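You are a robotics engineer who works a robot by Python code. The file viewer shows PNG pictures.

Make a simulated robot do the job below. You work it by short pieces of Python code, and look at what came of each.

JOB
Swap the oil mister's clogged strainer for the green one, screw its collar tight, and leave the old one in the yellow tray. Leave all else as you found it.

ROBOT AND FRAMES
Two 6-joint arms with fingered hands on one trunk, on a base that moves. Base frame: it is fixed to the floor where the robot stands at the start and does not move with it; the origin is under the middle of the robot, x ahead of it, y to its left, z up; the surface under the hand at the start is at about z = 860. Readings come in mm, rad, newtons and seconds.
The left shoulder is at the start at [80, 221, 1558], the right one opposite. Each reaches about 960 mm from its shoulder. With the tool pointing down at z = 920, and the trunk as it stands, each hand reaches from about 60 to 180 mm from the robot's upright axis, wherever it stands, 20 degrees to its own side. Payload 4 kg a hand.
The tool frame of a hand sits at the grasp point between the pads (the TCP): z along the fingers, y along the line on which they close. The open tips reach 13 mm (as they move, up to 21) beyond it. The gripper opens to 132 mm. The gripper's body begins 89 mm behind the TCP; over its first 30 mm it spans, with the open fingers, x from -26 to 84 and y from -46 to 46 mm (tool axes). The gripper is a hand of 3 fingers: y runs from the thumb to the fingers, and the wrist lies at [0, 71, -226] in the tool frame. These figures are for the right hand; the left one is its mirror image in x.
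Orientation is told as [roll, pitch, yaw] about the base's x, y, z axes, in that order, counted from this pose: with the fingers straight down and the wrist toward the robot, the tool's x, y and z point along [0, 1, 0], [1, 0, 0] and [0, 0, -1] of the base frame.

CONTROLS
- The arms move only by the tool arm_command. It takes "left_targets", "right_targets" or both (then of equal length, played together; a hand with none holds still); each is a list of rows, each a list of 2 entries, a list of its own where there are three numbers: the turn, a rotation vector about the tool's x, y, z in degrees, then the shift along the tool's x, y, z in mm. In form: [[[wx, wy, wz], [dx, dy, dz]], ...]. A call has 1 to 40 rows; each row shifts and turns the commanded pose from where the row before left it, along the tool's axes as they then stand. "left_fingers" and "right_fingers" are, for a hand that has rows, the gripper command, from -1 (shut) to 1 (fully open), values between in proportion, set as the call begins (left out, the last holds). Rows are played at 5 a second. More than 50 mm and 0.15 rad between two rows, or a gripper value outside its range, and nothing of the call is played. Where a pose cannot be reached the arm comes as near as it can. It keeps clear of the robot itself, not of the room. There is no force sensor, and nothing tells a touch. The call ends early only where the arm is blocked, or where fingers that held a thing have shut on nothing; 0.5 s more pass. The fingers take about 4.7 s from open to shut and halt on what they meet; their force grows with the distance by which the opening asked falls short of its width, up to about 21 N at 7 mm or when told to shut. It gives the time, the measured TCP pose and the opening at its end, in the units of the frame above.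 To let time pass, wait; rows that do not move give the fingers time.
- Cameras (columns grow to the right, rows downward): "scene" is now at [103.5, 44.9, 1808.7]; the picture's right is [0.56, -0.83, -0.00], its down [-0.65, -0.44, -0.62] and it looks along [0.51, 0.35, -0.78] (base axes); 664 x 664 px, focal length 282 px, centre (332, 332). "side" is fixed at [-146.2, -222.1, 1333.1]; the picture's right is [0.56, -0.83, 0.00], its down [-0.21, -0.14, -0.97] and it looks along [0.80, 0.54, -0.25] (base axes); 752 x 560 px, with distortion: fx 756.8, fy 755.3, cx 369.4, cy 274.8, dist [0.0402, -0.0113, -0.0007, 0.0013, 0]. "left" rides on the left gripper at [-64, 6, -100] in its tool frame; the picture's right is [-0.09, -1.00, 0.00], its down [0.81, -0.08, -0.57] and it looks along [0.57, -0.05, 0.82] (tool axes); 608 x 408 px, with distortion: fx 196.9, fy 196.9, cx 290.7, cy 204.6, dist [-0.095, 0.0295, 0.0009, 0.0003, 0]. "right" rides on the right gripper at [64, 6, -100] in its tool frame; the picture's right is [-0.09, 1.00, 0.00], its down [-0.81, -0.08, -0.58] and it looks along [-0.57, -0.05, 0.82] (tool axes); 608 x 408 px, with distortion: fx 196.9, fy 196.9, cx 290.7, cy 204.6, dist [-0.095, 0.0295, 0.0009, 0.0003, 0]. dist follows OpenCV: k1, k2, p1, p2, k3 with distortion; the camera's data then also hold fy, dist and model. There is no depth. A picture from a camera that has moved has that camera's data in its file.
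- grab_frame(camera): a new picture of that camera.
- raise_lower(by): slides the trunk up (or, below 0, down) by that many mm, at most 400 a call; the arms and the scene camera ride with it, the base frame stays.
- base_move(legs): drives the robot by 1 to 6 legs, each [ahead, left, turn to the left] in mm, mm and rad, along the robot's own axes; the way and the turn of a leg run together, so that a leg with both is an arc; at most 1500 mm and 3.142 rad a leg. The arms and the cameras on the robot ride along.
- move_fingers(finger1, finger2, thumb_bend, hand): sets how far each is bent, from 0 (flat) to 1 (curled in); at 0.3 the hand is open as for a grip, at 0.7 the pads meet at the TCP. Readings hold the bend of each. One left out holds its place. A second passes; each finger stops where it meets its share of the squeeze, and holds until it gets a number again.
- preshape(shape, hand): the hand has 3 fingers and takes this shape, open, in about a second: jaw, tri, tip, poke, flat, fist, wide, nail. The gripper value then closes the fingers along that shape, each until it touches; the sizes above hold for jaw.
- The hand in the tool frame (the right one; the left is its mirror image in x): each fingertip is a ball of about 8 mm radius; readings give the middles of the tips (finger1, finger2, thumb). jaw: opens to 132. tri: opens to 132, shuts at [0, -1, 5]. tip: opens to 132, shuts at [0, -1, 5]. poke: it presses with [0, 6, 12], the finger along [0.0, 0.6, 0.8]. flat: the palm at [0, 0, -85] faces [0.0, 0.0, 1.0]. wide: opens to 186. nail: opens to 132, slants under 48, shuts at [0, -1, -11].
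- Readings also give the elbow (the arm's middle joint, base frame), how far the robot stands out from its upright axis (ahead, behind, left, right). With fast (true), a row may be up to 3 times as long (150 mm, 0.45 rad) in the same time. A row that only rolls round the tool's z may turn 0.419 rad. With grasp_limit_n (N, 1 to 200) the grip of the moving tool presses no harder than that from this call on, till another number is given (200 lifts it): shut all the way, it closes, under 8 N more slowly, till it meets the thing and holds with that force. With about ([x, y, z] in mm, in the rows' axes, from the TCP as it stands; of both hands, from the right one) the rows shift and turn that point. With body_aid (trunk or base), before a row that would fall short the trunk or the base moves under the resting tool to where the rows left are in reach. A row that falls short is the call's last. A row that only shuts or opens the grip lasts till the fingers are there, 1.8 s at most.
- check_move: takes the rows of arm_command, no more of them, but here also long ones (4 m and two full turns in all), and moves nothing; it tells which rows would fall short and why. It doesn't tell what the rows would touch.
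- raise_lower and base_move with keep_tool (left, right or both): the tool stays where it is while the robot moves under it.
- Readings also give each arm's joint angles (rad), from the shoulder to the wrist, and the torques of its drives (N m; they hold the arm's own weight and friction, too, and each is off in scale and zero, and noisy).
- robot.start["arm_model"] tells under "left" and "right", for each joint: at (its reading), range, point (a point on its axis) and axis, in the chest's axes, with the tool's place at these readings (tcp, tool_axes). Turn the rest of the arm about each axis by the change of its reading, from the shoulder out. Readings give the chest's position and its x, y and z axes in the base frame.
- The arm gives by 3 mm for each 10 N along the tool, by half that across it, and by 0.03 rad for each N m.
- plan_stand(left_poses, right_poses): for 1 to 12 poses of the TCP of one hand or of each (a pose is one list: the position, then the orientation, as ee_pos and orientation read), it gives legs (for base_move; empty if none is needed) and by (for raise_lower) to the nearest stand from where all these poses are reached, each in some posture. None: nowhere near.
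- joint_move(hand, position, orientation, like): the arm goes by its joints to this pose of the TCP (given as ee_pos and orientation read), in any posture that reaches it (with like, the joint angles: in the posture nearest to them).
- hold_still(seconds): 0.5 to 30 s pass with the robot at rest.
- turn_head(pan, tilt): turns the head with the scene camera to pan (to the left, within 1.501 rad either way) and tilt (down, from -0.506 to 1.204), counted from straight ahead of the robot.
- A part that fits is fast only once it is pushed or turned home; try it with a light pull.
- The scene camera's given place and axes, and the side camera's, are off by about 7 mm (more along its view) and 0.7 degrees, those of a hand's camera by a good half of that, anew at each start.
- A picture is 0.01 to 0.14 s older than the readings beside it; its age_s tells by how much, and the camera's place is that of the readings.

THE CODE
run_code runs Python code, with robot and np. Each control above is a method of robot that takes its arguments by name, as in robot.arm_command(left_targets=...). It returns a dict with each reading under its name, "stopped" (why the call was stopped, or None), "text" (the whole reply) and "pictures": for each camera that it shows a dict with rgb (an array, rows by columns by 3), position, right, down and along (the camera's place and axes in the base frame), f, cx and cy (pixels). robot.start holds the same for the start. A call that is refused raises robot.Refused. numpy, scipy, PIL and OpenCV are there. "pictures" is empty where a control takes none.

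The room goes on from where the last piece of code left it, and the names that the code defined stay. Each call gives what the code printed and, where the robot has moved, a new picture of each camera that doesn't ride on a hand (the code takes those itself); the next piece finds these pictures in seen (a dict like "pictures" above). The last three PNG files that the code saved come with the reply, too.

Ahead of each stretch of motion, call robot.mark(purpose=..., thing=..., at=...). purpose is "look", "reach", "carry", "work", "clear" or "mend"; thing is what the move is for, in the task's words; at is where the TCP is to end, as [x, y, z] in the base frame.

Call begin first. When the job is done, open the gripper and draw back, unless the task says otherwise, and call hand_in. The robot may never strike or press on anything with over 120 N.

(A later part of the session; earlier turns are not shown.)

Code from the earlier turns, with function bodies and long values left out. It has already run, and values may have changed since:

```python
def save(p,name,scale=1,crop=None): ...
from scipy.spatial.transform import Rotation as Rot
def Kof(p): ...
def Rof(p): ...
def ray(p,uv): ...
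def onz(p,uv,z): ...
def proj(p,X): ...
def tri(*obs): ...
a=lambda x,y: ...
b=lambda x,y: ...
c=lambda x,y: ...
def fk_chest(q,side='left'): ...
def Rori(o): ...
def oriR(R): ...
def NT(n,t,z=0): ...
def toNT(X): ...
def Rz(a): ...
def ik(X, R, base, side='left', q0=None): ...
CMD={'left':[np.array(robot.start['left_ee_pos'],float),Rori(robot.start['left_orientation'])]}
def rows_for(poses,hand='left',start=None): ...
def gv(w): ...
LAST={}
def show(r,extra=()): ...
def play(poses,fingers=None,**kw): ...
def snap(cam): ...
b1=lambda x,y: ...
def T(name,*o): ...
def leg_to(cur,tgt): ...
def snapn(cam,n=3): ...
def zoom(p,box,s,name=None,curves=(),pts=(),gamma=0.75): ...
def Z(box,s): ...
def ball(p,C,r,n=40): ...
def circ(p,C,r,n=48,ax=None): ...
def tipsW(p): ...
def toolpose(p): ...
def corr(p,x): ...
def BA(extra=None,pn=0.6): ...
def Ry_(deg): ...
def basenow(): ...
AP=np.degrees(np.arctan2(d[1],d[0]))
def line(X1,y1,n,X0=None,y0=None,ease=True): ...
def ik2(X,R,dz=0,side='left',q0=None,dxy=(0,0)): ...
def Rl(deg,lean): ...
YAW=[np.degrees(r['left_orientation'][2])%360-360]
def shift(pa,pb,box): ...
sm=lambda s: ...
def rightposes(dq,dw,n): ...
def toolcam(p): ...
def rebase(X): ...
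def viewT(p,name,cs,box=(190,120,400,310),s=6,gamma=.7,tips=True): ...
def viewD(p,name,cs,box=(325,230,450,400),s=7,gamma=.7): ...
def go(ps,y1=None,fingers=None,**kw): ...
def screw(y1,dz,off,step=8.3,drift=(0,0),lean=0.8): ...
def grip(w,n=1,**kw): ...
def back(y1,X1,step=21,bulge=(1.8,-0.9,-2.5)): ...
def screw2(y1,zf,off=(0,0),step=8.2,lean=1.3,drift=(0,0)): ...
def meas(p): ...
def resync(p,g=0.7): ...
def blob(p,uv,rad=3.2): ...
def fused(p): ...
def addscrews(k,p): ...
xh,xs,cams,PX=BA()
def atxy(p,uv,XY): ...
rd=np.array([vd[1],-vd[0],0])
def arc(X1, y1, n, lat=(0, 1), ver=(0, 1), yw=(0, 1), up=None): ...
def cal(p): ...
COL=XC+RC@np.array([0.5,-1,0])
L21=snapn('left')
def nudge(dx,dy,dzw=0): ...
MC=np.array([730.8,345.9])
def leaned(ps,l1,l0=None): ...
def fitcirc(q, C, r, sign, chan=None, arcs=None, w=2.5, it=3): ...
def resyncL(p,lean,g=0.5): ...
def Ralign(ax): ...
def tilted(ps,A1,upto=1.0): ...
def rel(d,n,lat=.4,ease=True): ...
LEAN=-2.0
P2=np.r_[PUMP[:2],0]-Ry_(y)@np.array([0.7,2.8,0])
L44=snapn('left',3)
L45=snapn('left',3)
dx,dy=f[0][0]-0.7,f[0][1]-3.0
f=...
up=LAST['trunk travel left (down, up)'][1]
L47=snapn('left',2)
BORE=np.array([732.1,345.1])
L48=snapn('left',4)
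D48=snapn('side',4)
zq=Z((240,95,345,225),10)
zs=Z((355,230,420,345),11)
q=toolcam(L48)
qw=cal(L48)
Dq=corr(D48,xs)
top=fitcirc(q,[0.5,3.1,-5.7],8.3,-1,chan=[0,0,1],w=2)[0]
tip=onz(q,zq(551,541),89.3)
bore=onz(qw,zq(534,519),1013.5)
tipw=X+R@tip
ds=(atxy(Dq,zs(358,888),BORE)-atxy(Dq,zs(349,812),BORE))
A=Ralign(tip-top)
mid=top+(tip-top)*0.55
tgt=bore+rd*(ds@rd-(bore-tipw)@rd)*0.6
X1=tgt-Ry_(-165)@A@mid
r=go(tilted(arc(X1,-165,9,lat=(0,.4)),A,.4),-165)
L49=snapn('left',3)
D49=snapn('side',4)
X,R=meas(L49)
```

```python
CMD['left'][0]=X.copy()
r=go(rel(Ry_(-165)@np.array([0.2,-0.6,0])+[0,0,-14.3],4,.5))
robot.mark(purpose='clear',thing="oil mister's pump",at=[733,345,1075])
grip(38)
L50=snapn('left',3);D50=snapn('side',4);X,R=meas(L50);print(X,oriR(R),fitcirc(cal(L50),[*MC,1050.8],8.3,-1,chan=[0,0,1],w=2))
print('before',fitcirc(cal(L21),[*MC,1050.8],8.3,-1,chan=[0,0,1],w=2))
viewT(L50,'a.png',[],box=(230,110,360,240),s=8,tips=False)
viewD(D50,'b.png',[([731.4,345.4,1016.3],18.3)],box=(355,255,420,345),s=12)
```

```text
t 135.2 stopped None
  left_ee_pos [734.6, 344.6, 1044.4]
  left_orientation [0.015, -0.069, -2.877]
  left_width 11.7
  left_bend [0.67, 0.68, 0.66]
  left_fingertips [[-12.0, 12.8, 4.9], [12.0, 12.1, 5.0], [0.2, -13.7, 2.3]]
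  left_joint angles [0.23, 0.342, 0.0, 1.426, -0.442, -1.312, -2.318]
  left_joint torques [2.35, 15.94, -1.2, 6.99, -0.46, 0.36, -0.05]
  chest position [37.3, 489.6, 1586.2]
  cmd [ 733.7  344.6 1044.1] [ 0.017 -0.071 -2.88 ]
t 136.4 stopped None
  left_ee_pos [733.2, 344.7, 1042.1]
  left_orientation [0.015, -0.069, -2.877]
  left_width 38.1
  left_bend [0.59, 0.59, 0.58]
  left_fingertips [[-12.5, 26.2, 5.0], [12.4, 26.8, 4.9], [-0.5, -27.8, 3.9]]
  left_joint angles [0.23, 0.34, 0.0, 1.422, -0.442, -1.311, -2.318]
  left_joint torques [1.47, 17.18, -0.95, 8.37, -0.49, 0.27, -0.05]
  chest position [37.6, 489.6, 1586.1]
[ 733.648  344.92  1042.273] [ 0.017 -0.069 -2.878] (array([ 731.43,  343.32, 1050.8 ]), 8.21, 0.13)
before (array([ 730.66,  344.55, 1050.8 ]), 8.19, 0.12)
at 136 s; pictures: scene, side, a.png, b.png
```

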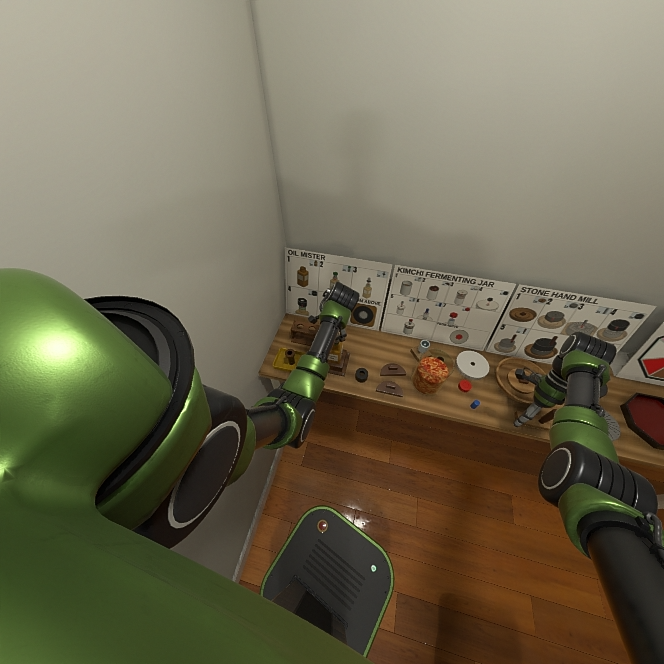

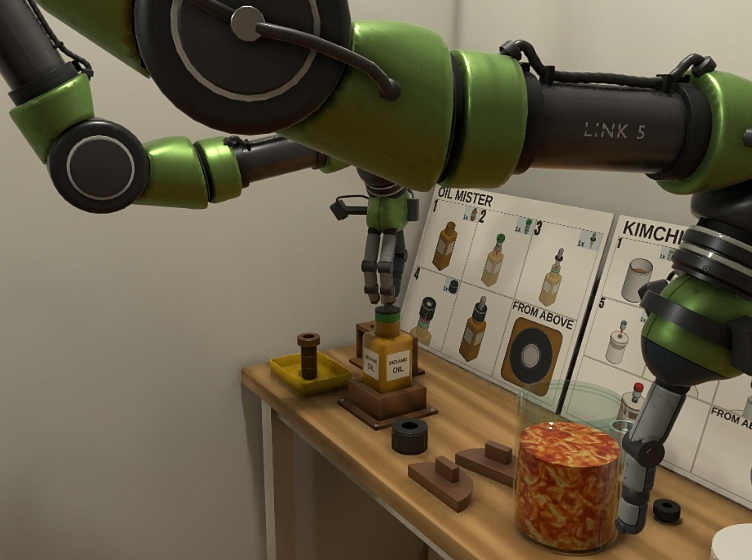

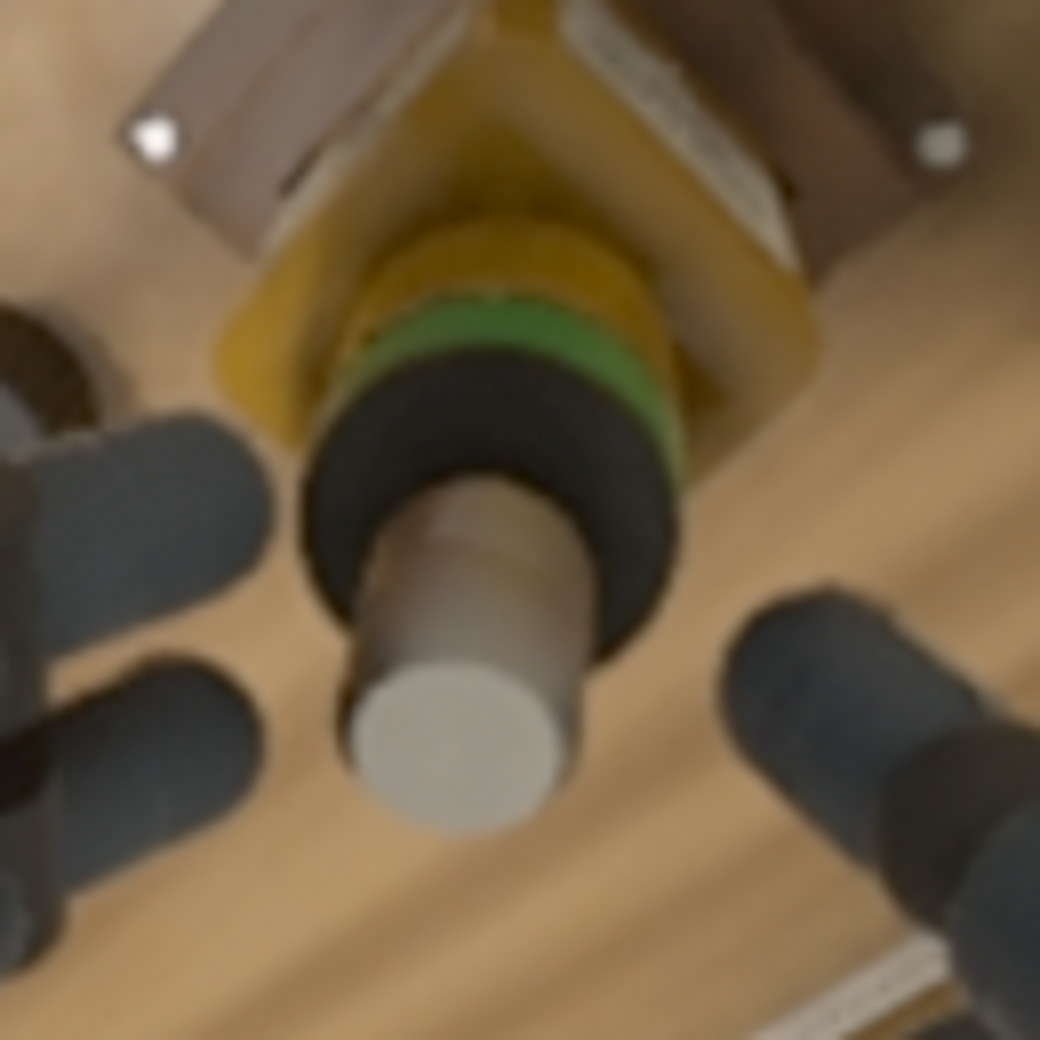

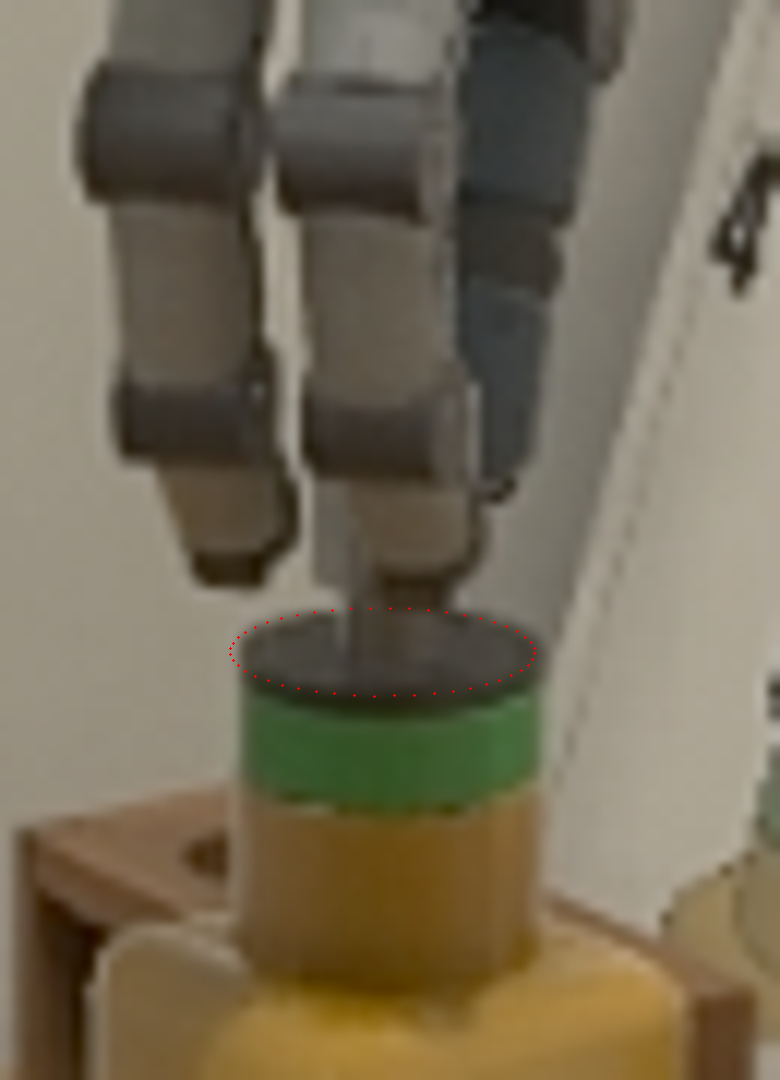

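```python
CMD['left']=[X,Rot.from_matrix([R,CMD['left'][1]]).mean().as_matrix()]
y=-132
robot.mark(purpose='reach',thing="oil mister's collar",at=[*COL[:2],876])
r=go(tilted(arc([*COL[:2],915],y,16,lat=(.17,.7),yw=(.2,.8),up=(1076,(0,.22),(.42,1))),np.eye(3),.7),y,fingers=gv(58))
L51=snapn('left',3);D51=snapn('side',4);X,R=meas(L51);print(X,oriR(R))
f=fitcirc(cal(L51),[*COL[:2],891.3],10.7,1);print(f,COL)
viewT(L51,'a.png',[(R.T@(f[0]-X),f[1]),(R.T@(f[0]-X),23.5)],box=(190,90,400,280))
```

```text
t 141.0 stopped None
  left_ee_pos [648.6, 252.7, 916.1]
  left_orientation [-0.003, 0.0, -2.308]
  left_width 57.0
  left_bend [0.53, 0.53, 0.52]
  left_fingertips [[-12.1, 36.7, 5.6], [11.9, 36.1, 4.8], [0.7, -38.1, 3.9]]
  left_joint angles [-0.068, 0.49, 0.0, 0.806, -0.703, -1.426, -1.316]
  left_joint torques [2.07, 18.33, -0.9, 7.45, -0.68, -0.22, -0.11]
  chest position [37.7, 487.4, 1586.9]
  cmd [646.6 253.1 915. ] [ 0.     0.    -2.304]
[648.034 253.18  915.983] [-0.003  0.    -2.309]
(array([645.94, 254.04, 891.3 ]), 10.89, 0.11) [646.554 253.139 875.205]
at 141 s; pictures: scene, side, a.png
```

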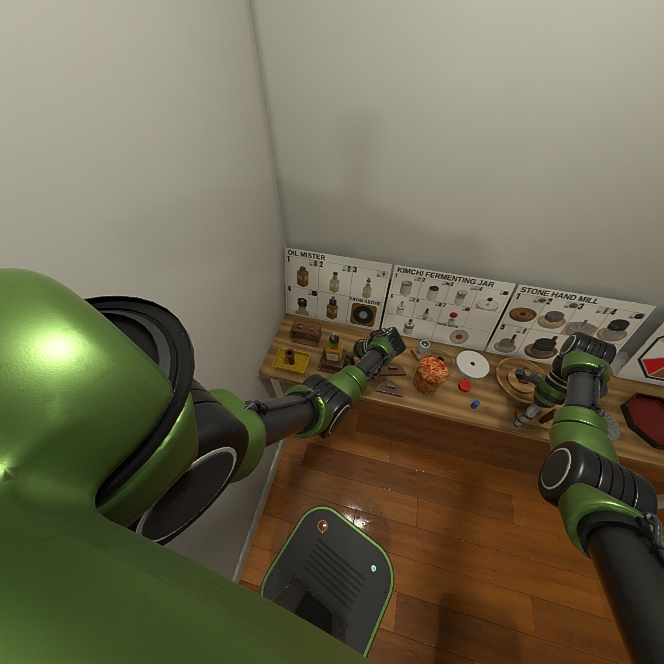

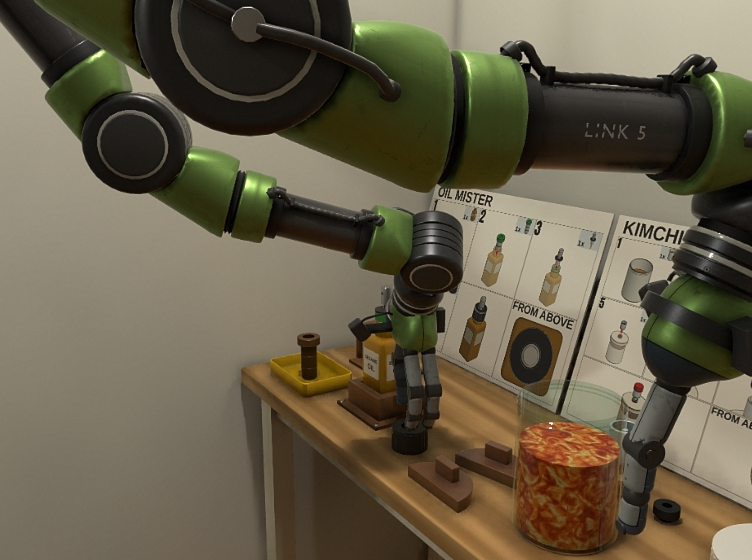

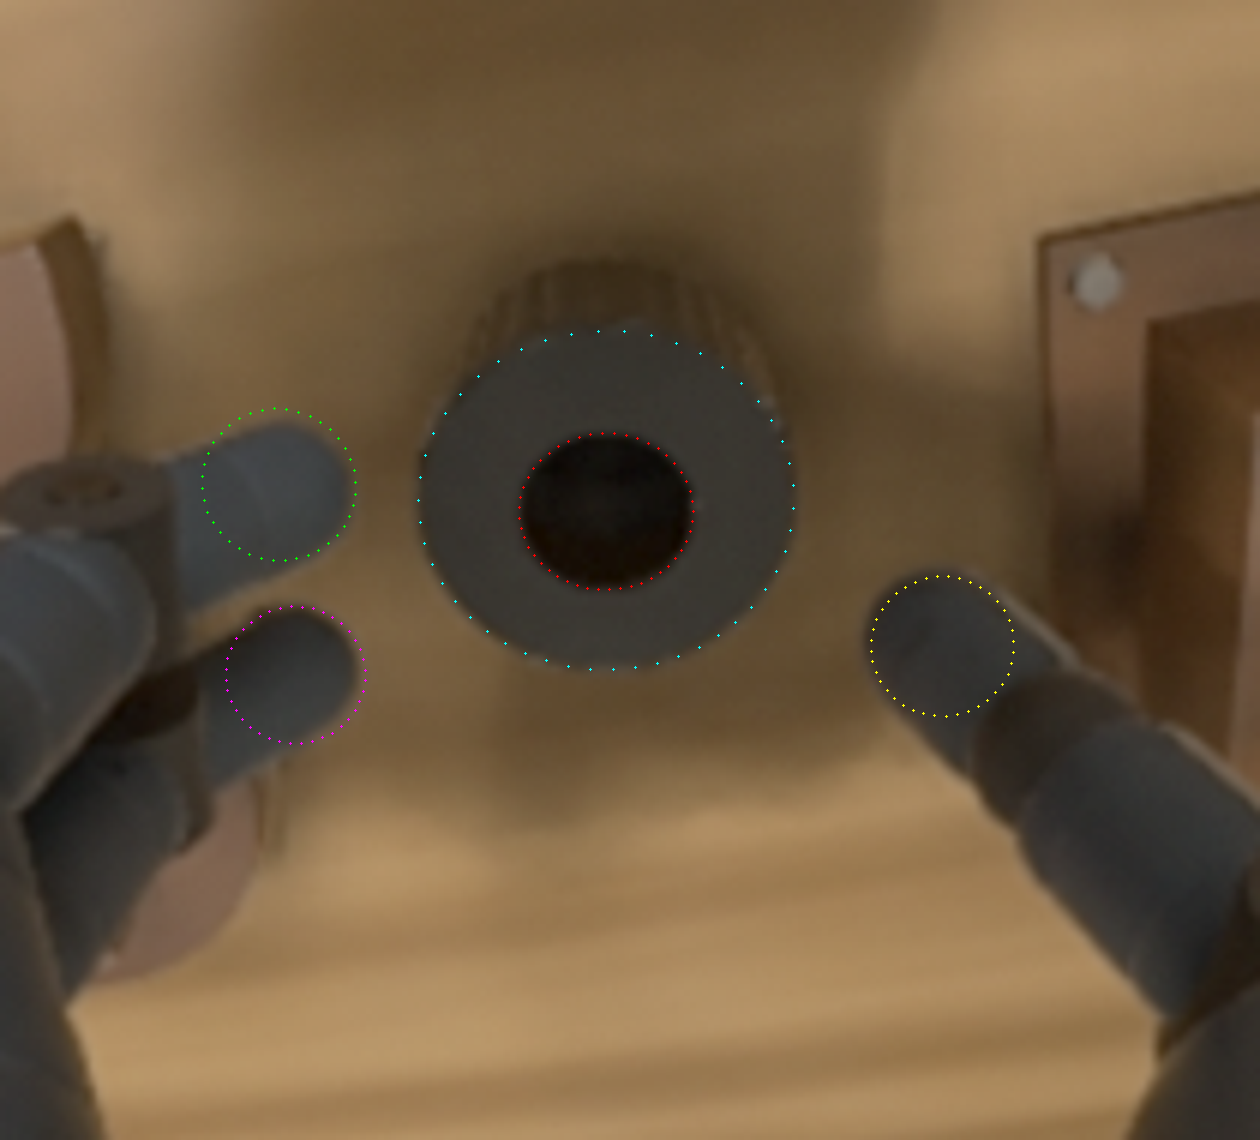

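```python
resync(L51,.5)
X1=np.r_[f[0][:2],877.3]-Ry_(y)@np.array([0.7,0.3,0])
r=go(arc(X1,y,5,lat=(0,.4)),y)
robot.mark(purpose='carry',thing="oil mister's collar",at=[731.5,344.5,1012])
r=grip(0,grasp_limit_n=200)
L52=snapn('left',3);X,R=meas(L52);print(X,oriR(R))
f=fitcirc(toolcam(L52),[0.7,0.3,X[2]-891.3],10.8,1);print(f)
viewT(L52,'c.png',[(f[0],f[1]),(f[0],23.5),(f[0]+[0,0,30],23.5)],s=5)
if 36<r['left_width']<44 and np.hypot(*f[0][:2])<3:
    resync(L52,.5);y=-120
    X1=np.array([731.5,344.5,1076])-Ry_(y)@np.r_[f[0][:2],0]
    r=go(arc(X1,y,15,lat=(.42,1),ver=(0,.72),yw=(.5,1)),y)
    L53=snapn('left',4);D53=snapn('side',5);X,R=meas(L53);print(X,oriR(R))
    viewT(L53,'a.png',[(f[0],f[1]),(f[0],23.5),(f[0]+[0,0,30],23.5),(R.T@(np.array([731.5,344.5,1016.3])-X),18.3)],box=(220,100,360,250),s=8,tips=False)
    viewD(D53,'b.png',[([731.5,344.5,1016.3],18.3),(X+R@(f[0]+[0,0,30]),23.5)],box=(355,235,420,345),s=11)
```

```text
t 143.3 stopped None
  left_ee_pos [645.5, 255.7, 876.6]
  left_orientation [-0.002, 0.006, -2.299]
  left_width 57.0
  left_bend [0.53, 0.53, 0.52]
  left_fingertips [[-12.1, 36.7, 5.6], [11.9, 36.1, 4.8], [0.7, -38.1, 3.9]]
  left_joint angles [-0.072, 0.581, 0.0, 0.515, -0.737, -1.281, -1.169]
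  left_joint torques [1.25, 20.02, -1.25, 6.09, -0.68, -0.17, -0.02]
  chest position [37.7, 487.5, 1586.9]
  cmd [645.6 254.7 877.3] [ 0.     0.    -2.304]
t 144.9 stopped None
  left_ee_pos [645.2, 255.2, 876.2]
  left_orientation [-0.002, 0.006, -2.299]
  left_width 40.7
  left_bend [0.59, 0.58, 0.57]
  left_fingertips [[-12.3, 27.1, 5.2], [12.1, 28.2, 4.5], [-0.7, -27.2, 3.1]]
  left_joint angles [-0.073, 0.581, 0.0, 0.511, -0.737, -1.279, -1.168]
  left_joint torques [1.76, 19.59, -1.27, 6.13, -0.74, -0.16, -0.07]
  chest position [37.8, 487.4, 1586.9]
[644.174 254.978 876.143] [ 0.     0.006 -2.3  ]
(array([  3.96,   1.6 , -15.16]), 11.09, 0.12)
at 145 s; pictures: scene, side, c.png
```

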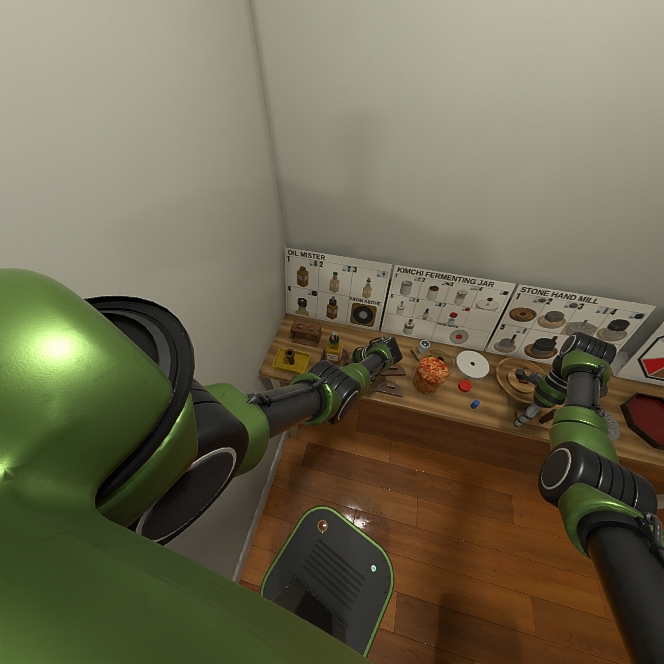

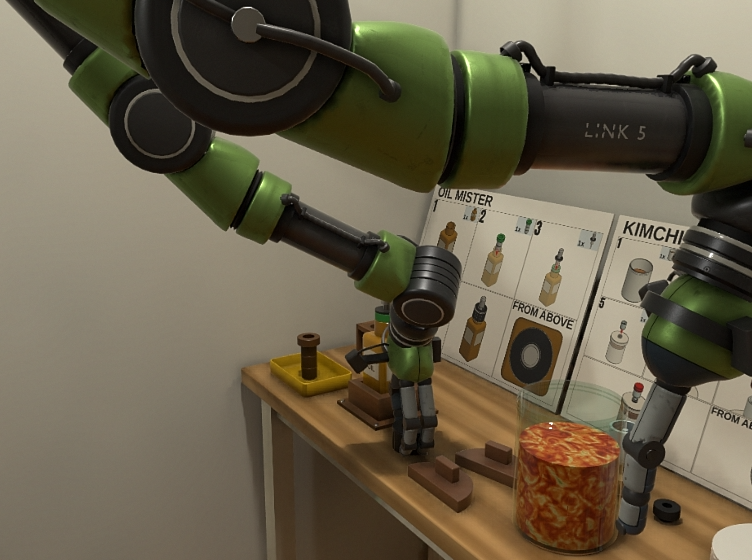

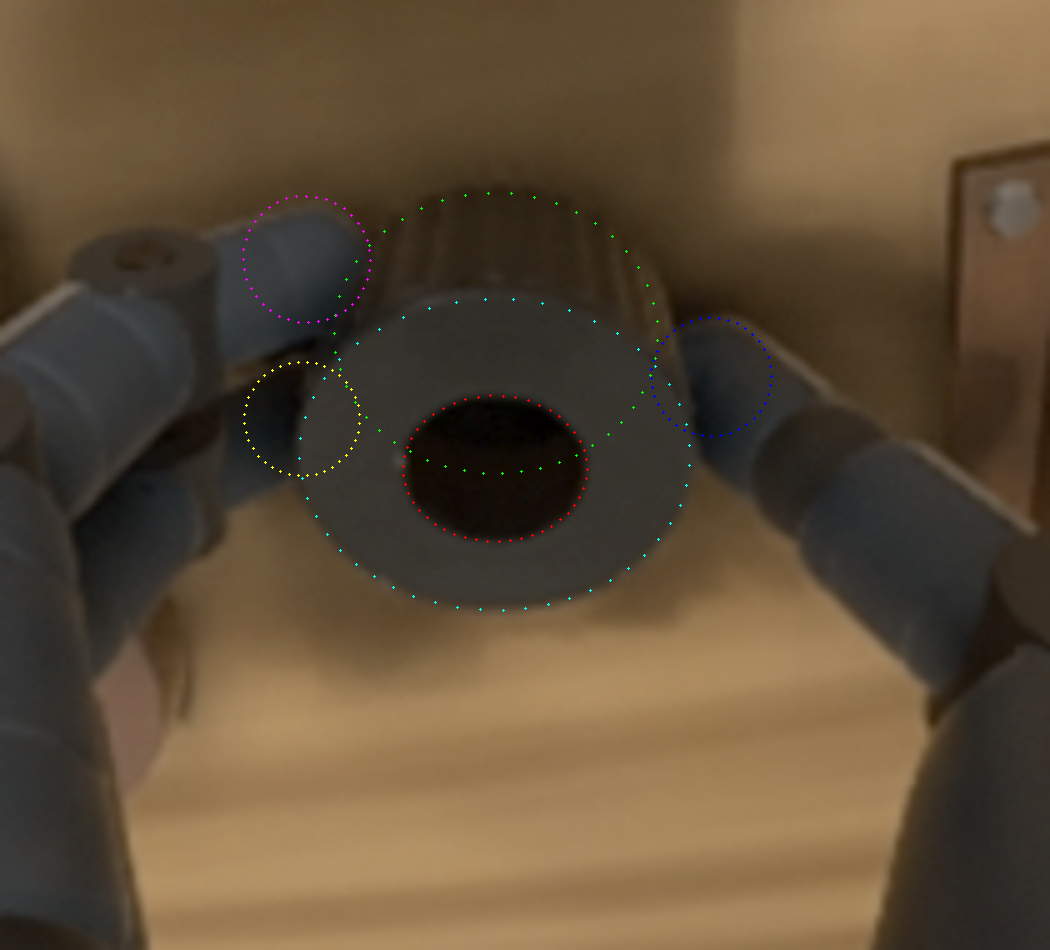

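```python
resync(L52,.5);y=-120
X1=np.array([731.5,344.5,1076])-Ry_(y)@np.array([2.7,1.7,0])
r=go(arc(X1,y,15,lat=(.42,1),ver=(0,.72),yw=(.5,1)),y)
L53=snapn('left',4);D53=snapn('side',5);X,R=meas(L53);print(X,oriR(R))
f=fitcirc(toolcam(L53),[2.7,1.7,-17],10.9,1);print(f)
viewT(L53,'a.png',[([2.7,1.7,-17],10.9),([2.7,1.7,-17],23.5),([2.7,1.7,13],23.7),(R.T@(np.array([731.5,344.5,1016.3])-X),18.3)],box=(220,100,360,250),s=8,tips=False)
viewD(D53,'b.png',[([731.5,344.5,1016.3],18.3),(X+R@np.array([2.7,1.7,13]),23.7),(X+R@np.array([2.7,1.7,-17]),23.5)],box=(355,235,420,345),s=11)
```

```text
t 149.4 stopped None
  left_ee_pos [731.2, 346.5, 1075.8]
  left_orientation [0.0, -0.002, -2.097]
  left_width 40.7
  left_bend [0.59, 0.58, 0.57]
  left_fingertips [[-12.3, 27.1, 5.2], [12.1, 28.2, 4.5], [-0.7, -27.2, 3.1]]
  left_joint angles [0.171, 0.457, 0.0, 1.33, -0.71, -1.78, -1.655]
  left_joint torques [2.28, 19.26, -0.83, 8.24, -0.73, -0.09, -0.16]
  chest position [38.1, 487.8, 1586.9]
  cmd [ 730.   347.3 1076. ] [ 0.     0.    -2.094]
[ 730.631  346.87  1075.782] [ 0.001 -0.003 -2.098]
(array([  3.46,   1.61, -17.  ]), 10.18, 0.64)
at 149 s; pictures: scene, side, a.png, b.png
```

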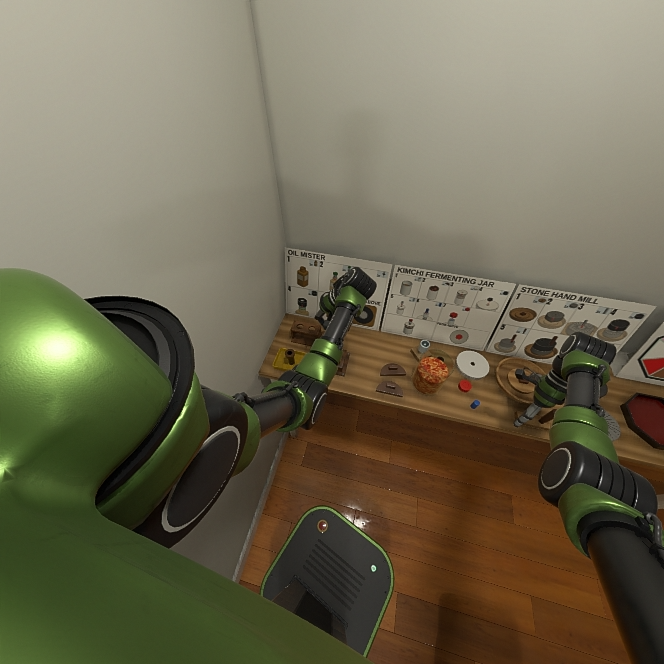

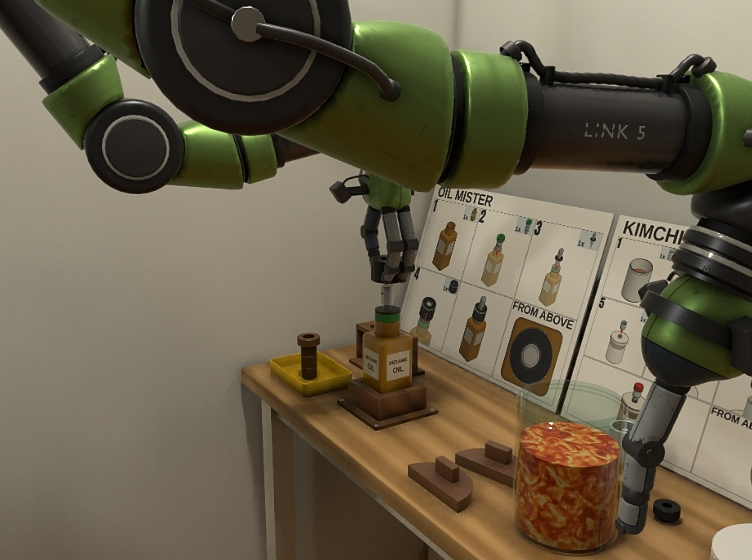

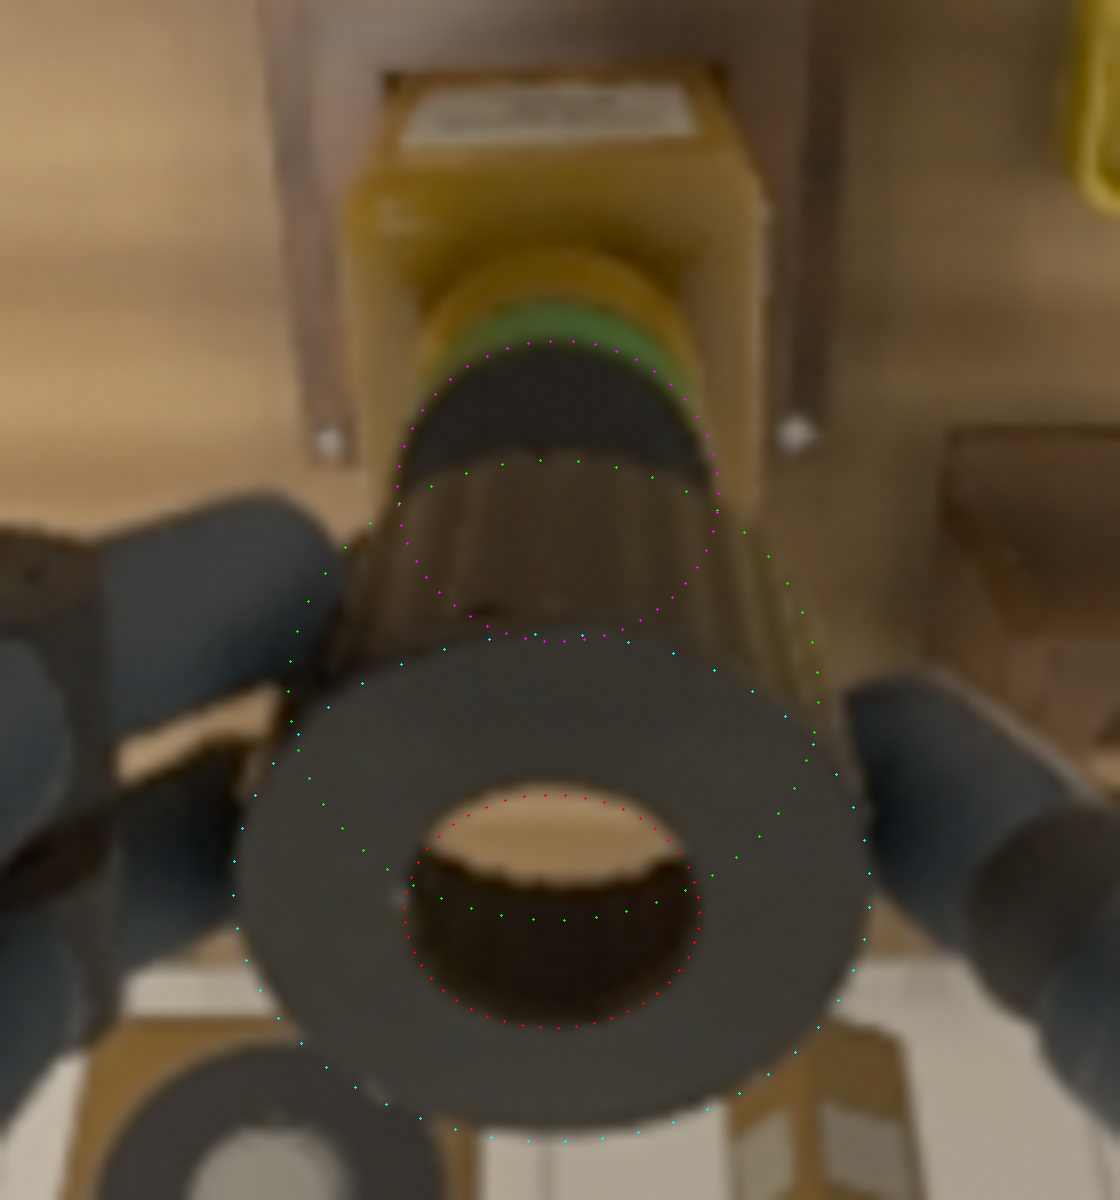

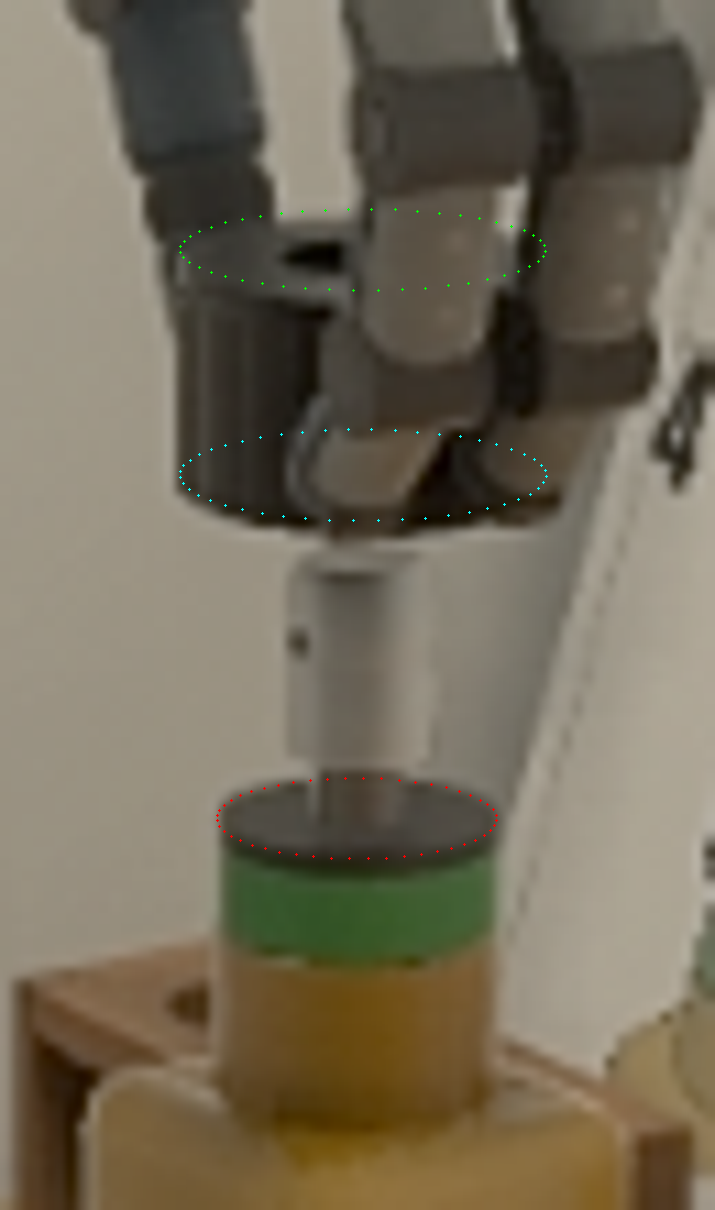

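```python
resync(L53,.5);OFF=np.array([2.7,1.7,0])
def helix(C1,y1,n,off,ease=True,lat=.4,lean=0,zf=None):
    X0,R_=CMD['left'];C0=X0+R_@off;y0=YAW[0];C1=np.array(C1,float);out=[]
    for k in range(1,n+1):
        s=sm(k/n) if ease else k/n;yy=y0+(y1-y0)*s;Rk=Rl(yy,lean*sm((60-abs(yy-AP))/36))
        out.append((np.r_[C0[:2]+(C1-C0)[:2]*min(1,k/n/lat),C0[2]+(C1-C0)[2]*(s if zf is None else zf(s))]-Rk@off,Rk))
    return out
r=go(helix([731.5,344.6,1042],-88,7,OFF),-88)
L54=snapn('left',4);D54=snapn('side',5);X,R=meas(L54);print(X,oriR(R),X+R@OFF)
def colviews(Lp,Dp):
    X,R=meas(Lp)
    viewT(Lp,'a.png',[(OFF+[0,0,-15.8],10.9),(OFF+[0,0,-15.8],23.5),(OFF+[0,0,14.3],23.7),(R.T@(np.array([731.5,344.6,1001.7])-X),18.4),(R.T@(np.array([731.5,344.6,1050.8])-X),8.2)],box=(220,110,360,260),s=8,tips=False)
    viewD(Dp,'b.png',[([731.5,344.5,1001.7],18.3),(X+R@(OFF+[0,0,14.3]),23.7),(X+R@(OFF+[0,0,-15.8]),23.5)],box=(350,260,425,345),s=12)
colviews(L54,D54)
```

```text
t 151.4 stopped None
  left_ee_pos [728.8, 347.6, 1043.7]
  left_orientation [-0.001, -0.001, -1.535]
  left_width 41.2
  left_bend [0.59, 0.58, 0.57]
  left_fingertips [[-12.6, 26.3, 5.2], [12.1, 28.2, 4.5], [-0.7, -27.2, 3.1]]
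  left_joint angles [0.19, 0.569, 0.0, 1.054, -0.609, -1.991, -1.105]
  left_joint torques [1.21, 20.7, -1.26, 7.5, -0.57, -0.33, -0.04]
  chest position [38.2, 487.8, 1586.9]
  cmd [ 728.7  346.2 1042. ] [ 0.     0.    -1.536]
[ 728.7    347.166 1043.338] [-0.001 -0.002 -1.535] [ 731.459  345.563 1043.338]
at 151 s; pictures: scene, side, a.png, b.png
```

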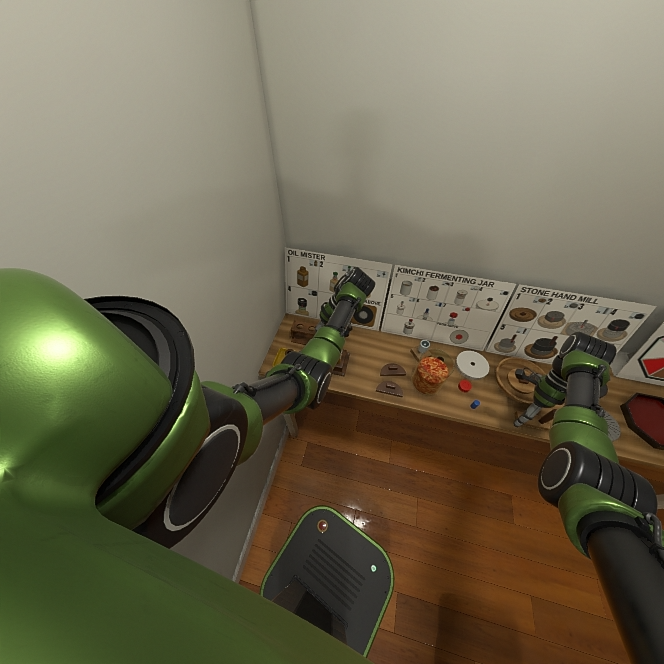

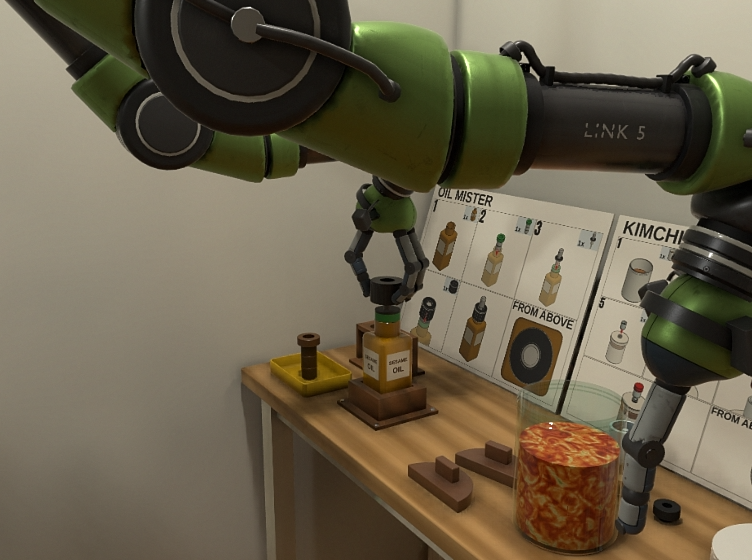

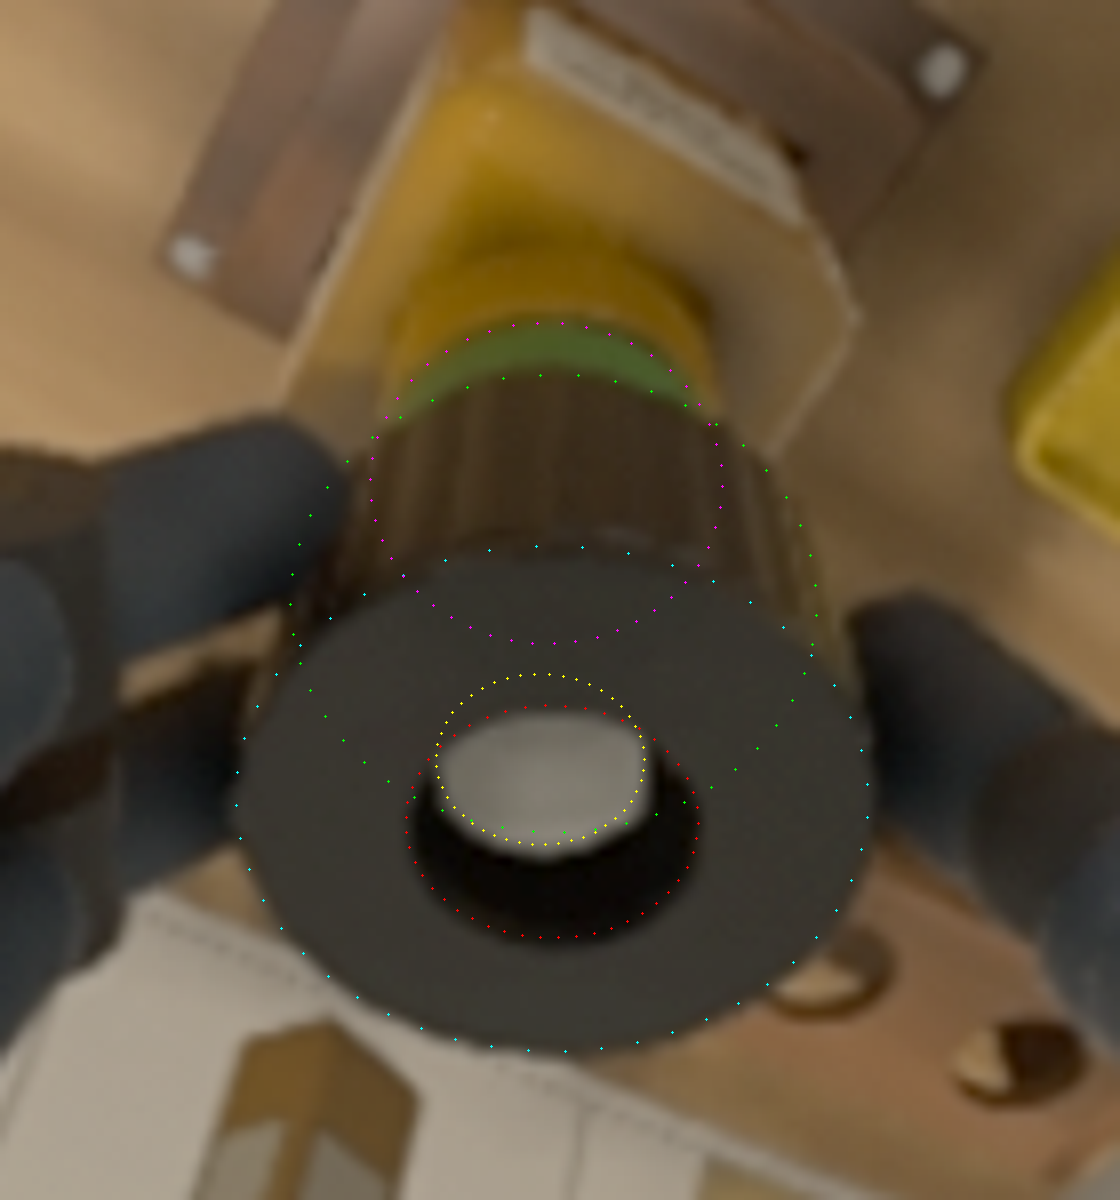

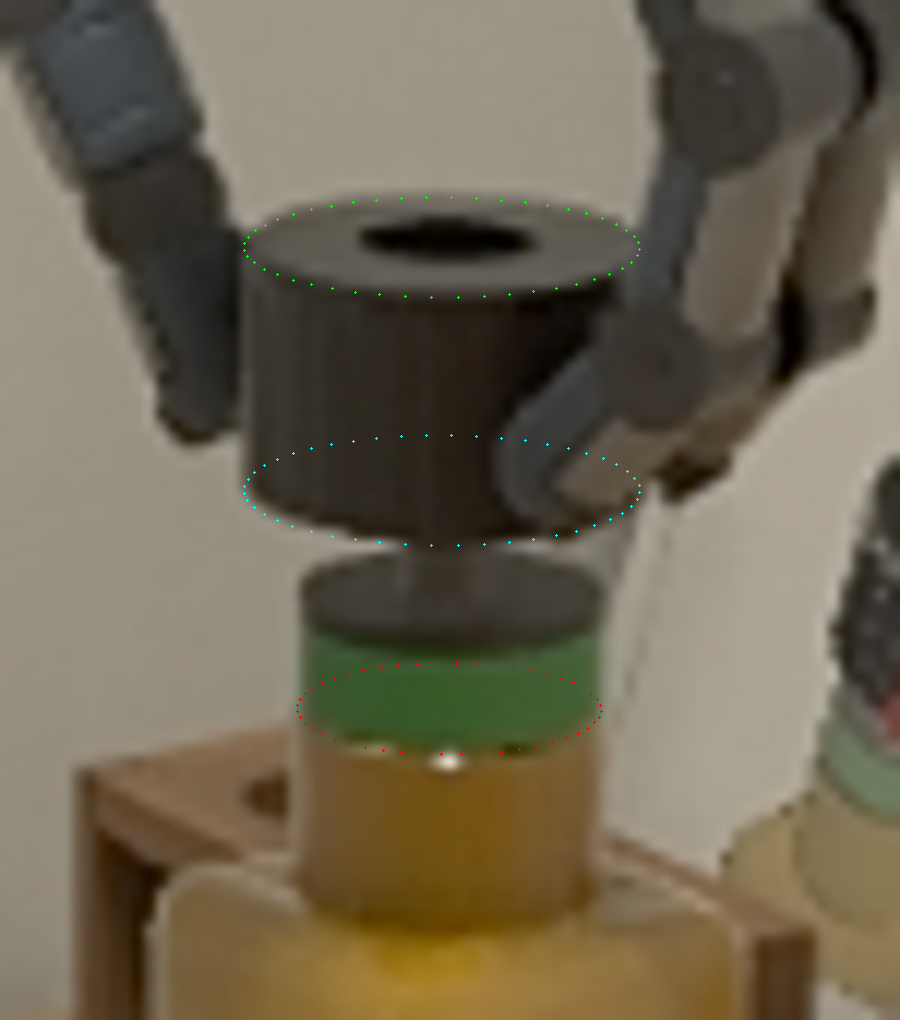

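```python
resync(L54,.5)
r=go(helix([731.8,344.9,1009.3],-75,8,OFF,lat=.2),-75)
L55=snapn('left',4);D55=snapn('side',5);X,R=meas(L55);print(X,oriR(R),X+R@OFF,shift(D54,D55,(366,350,410,385)))
colviews(L55,D55)
```

```text
t 153.7 stopped None
  left_ee_pos [729.5, 345.9, 1014.6]
  left_orientation [0.003, -0.006, -1.309]
  left_width 42.3
  left_bend [0.6, 0.59, 0.57]
  left_fingertips [[-12.4, 25.5, 3.9], [12.1, 27.5, 3.7], [0.1, -28.9, 2.7]]
  left_joint angles [0.208, 0.639, 0.0, 0.848, -0.494, -1.979, -0.831]
  left_joint torques [1.79, 16.21, -0.81, 3.58, 0.08, 0.93, 0.16]
  chest position [35.0, 489.2, 1586.6]
  cmd [ 728.8  345.8 1009.3] [ 0.     0.    -1.309]
[ 730.197  345.785 1015.102] [ 0.004 -0.005 -1.311] [ 733.244  344.837 1015.121] (array([0.279, 0.09 ]), 0.9788618145960358)
at 154 s; pictures: scene, side, a.png, b.png
```

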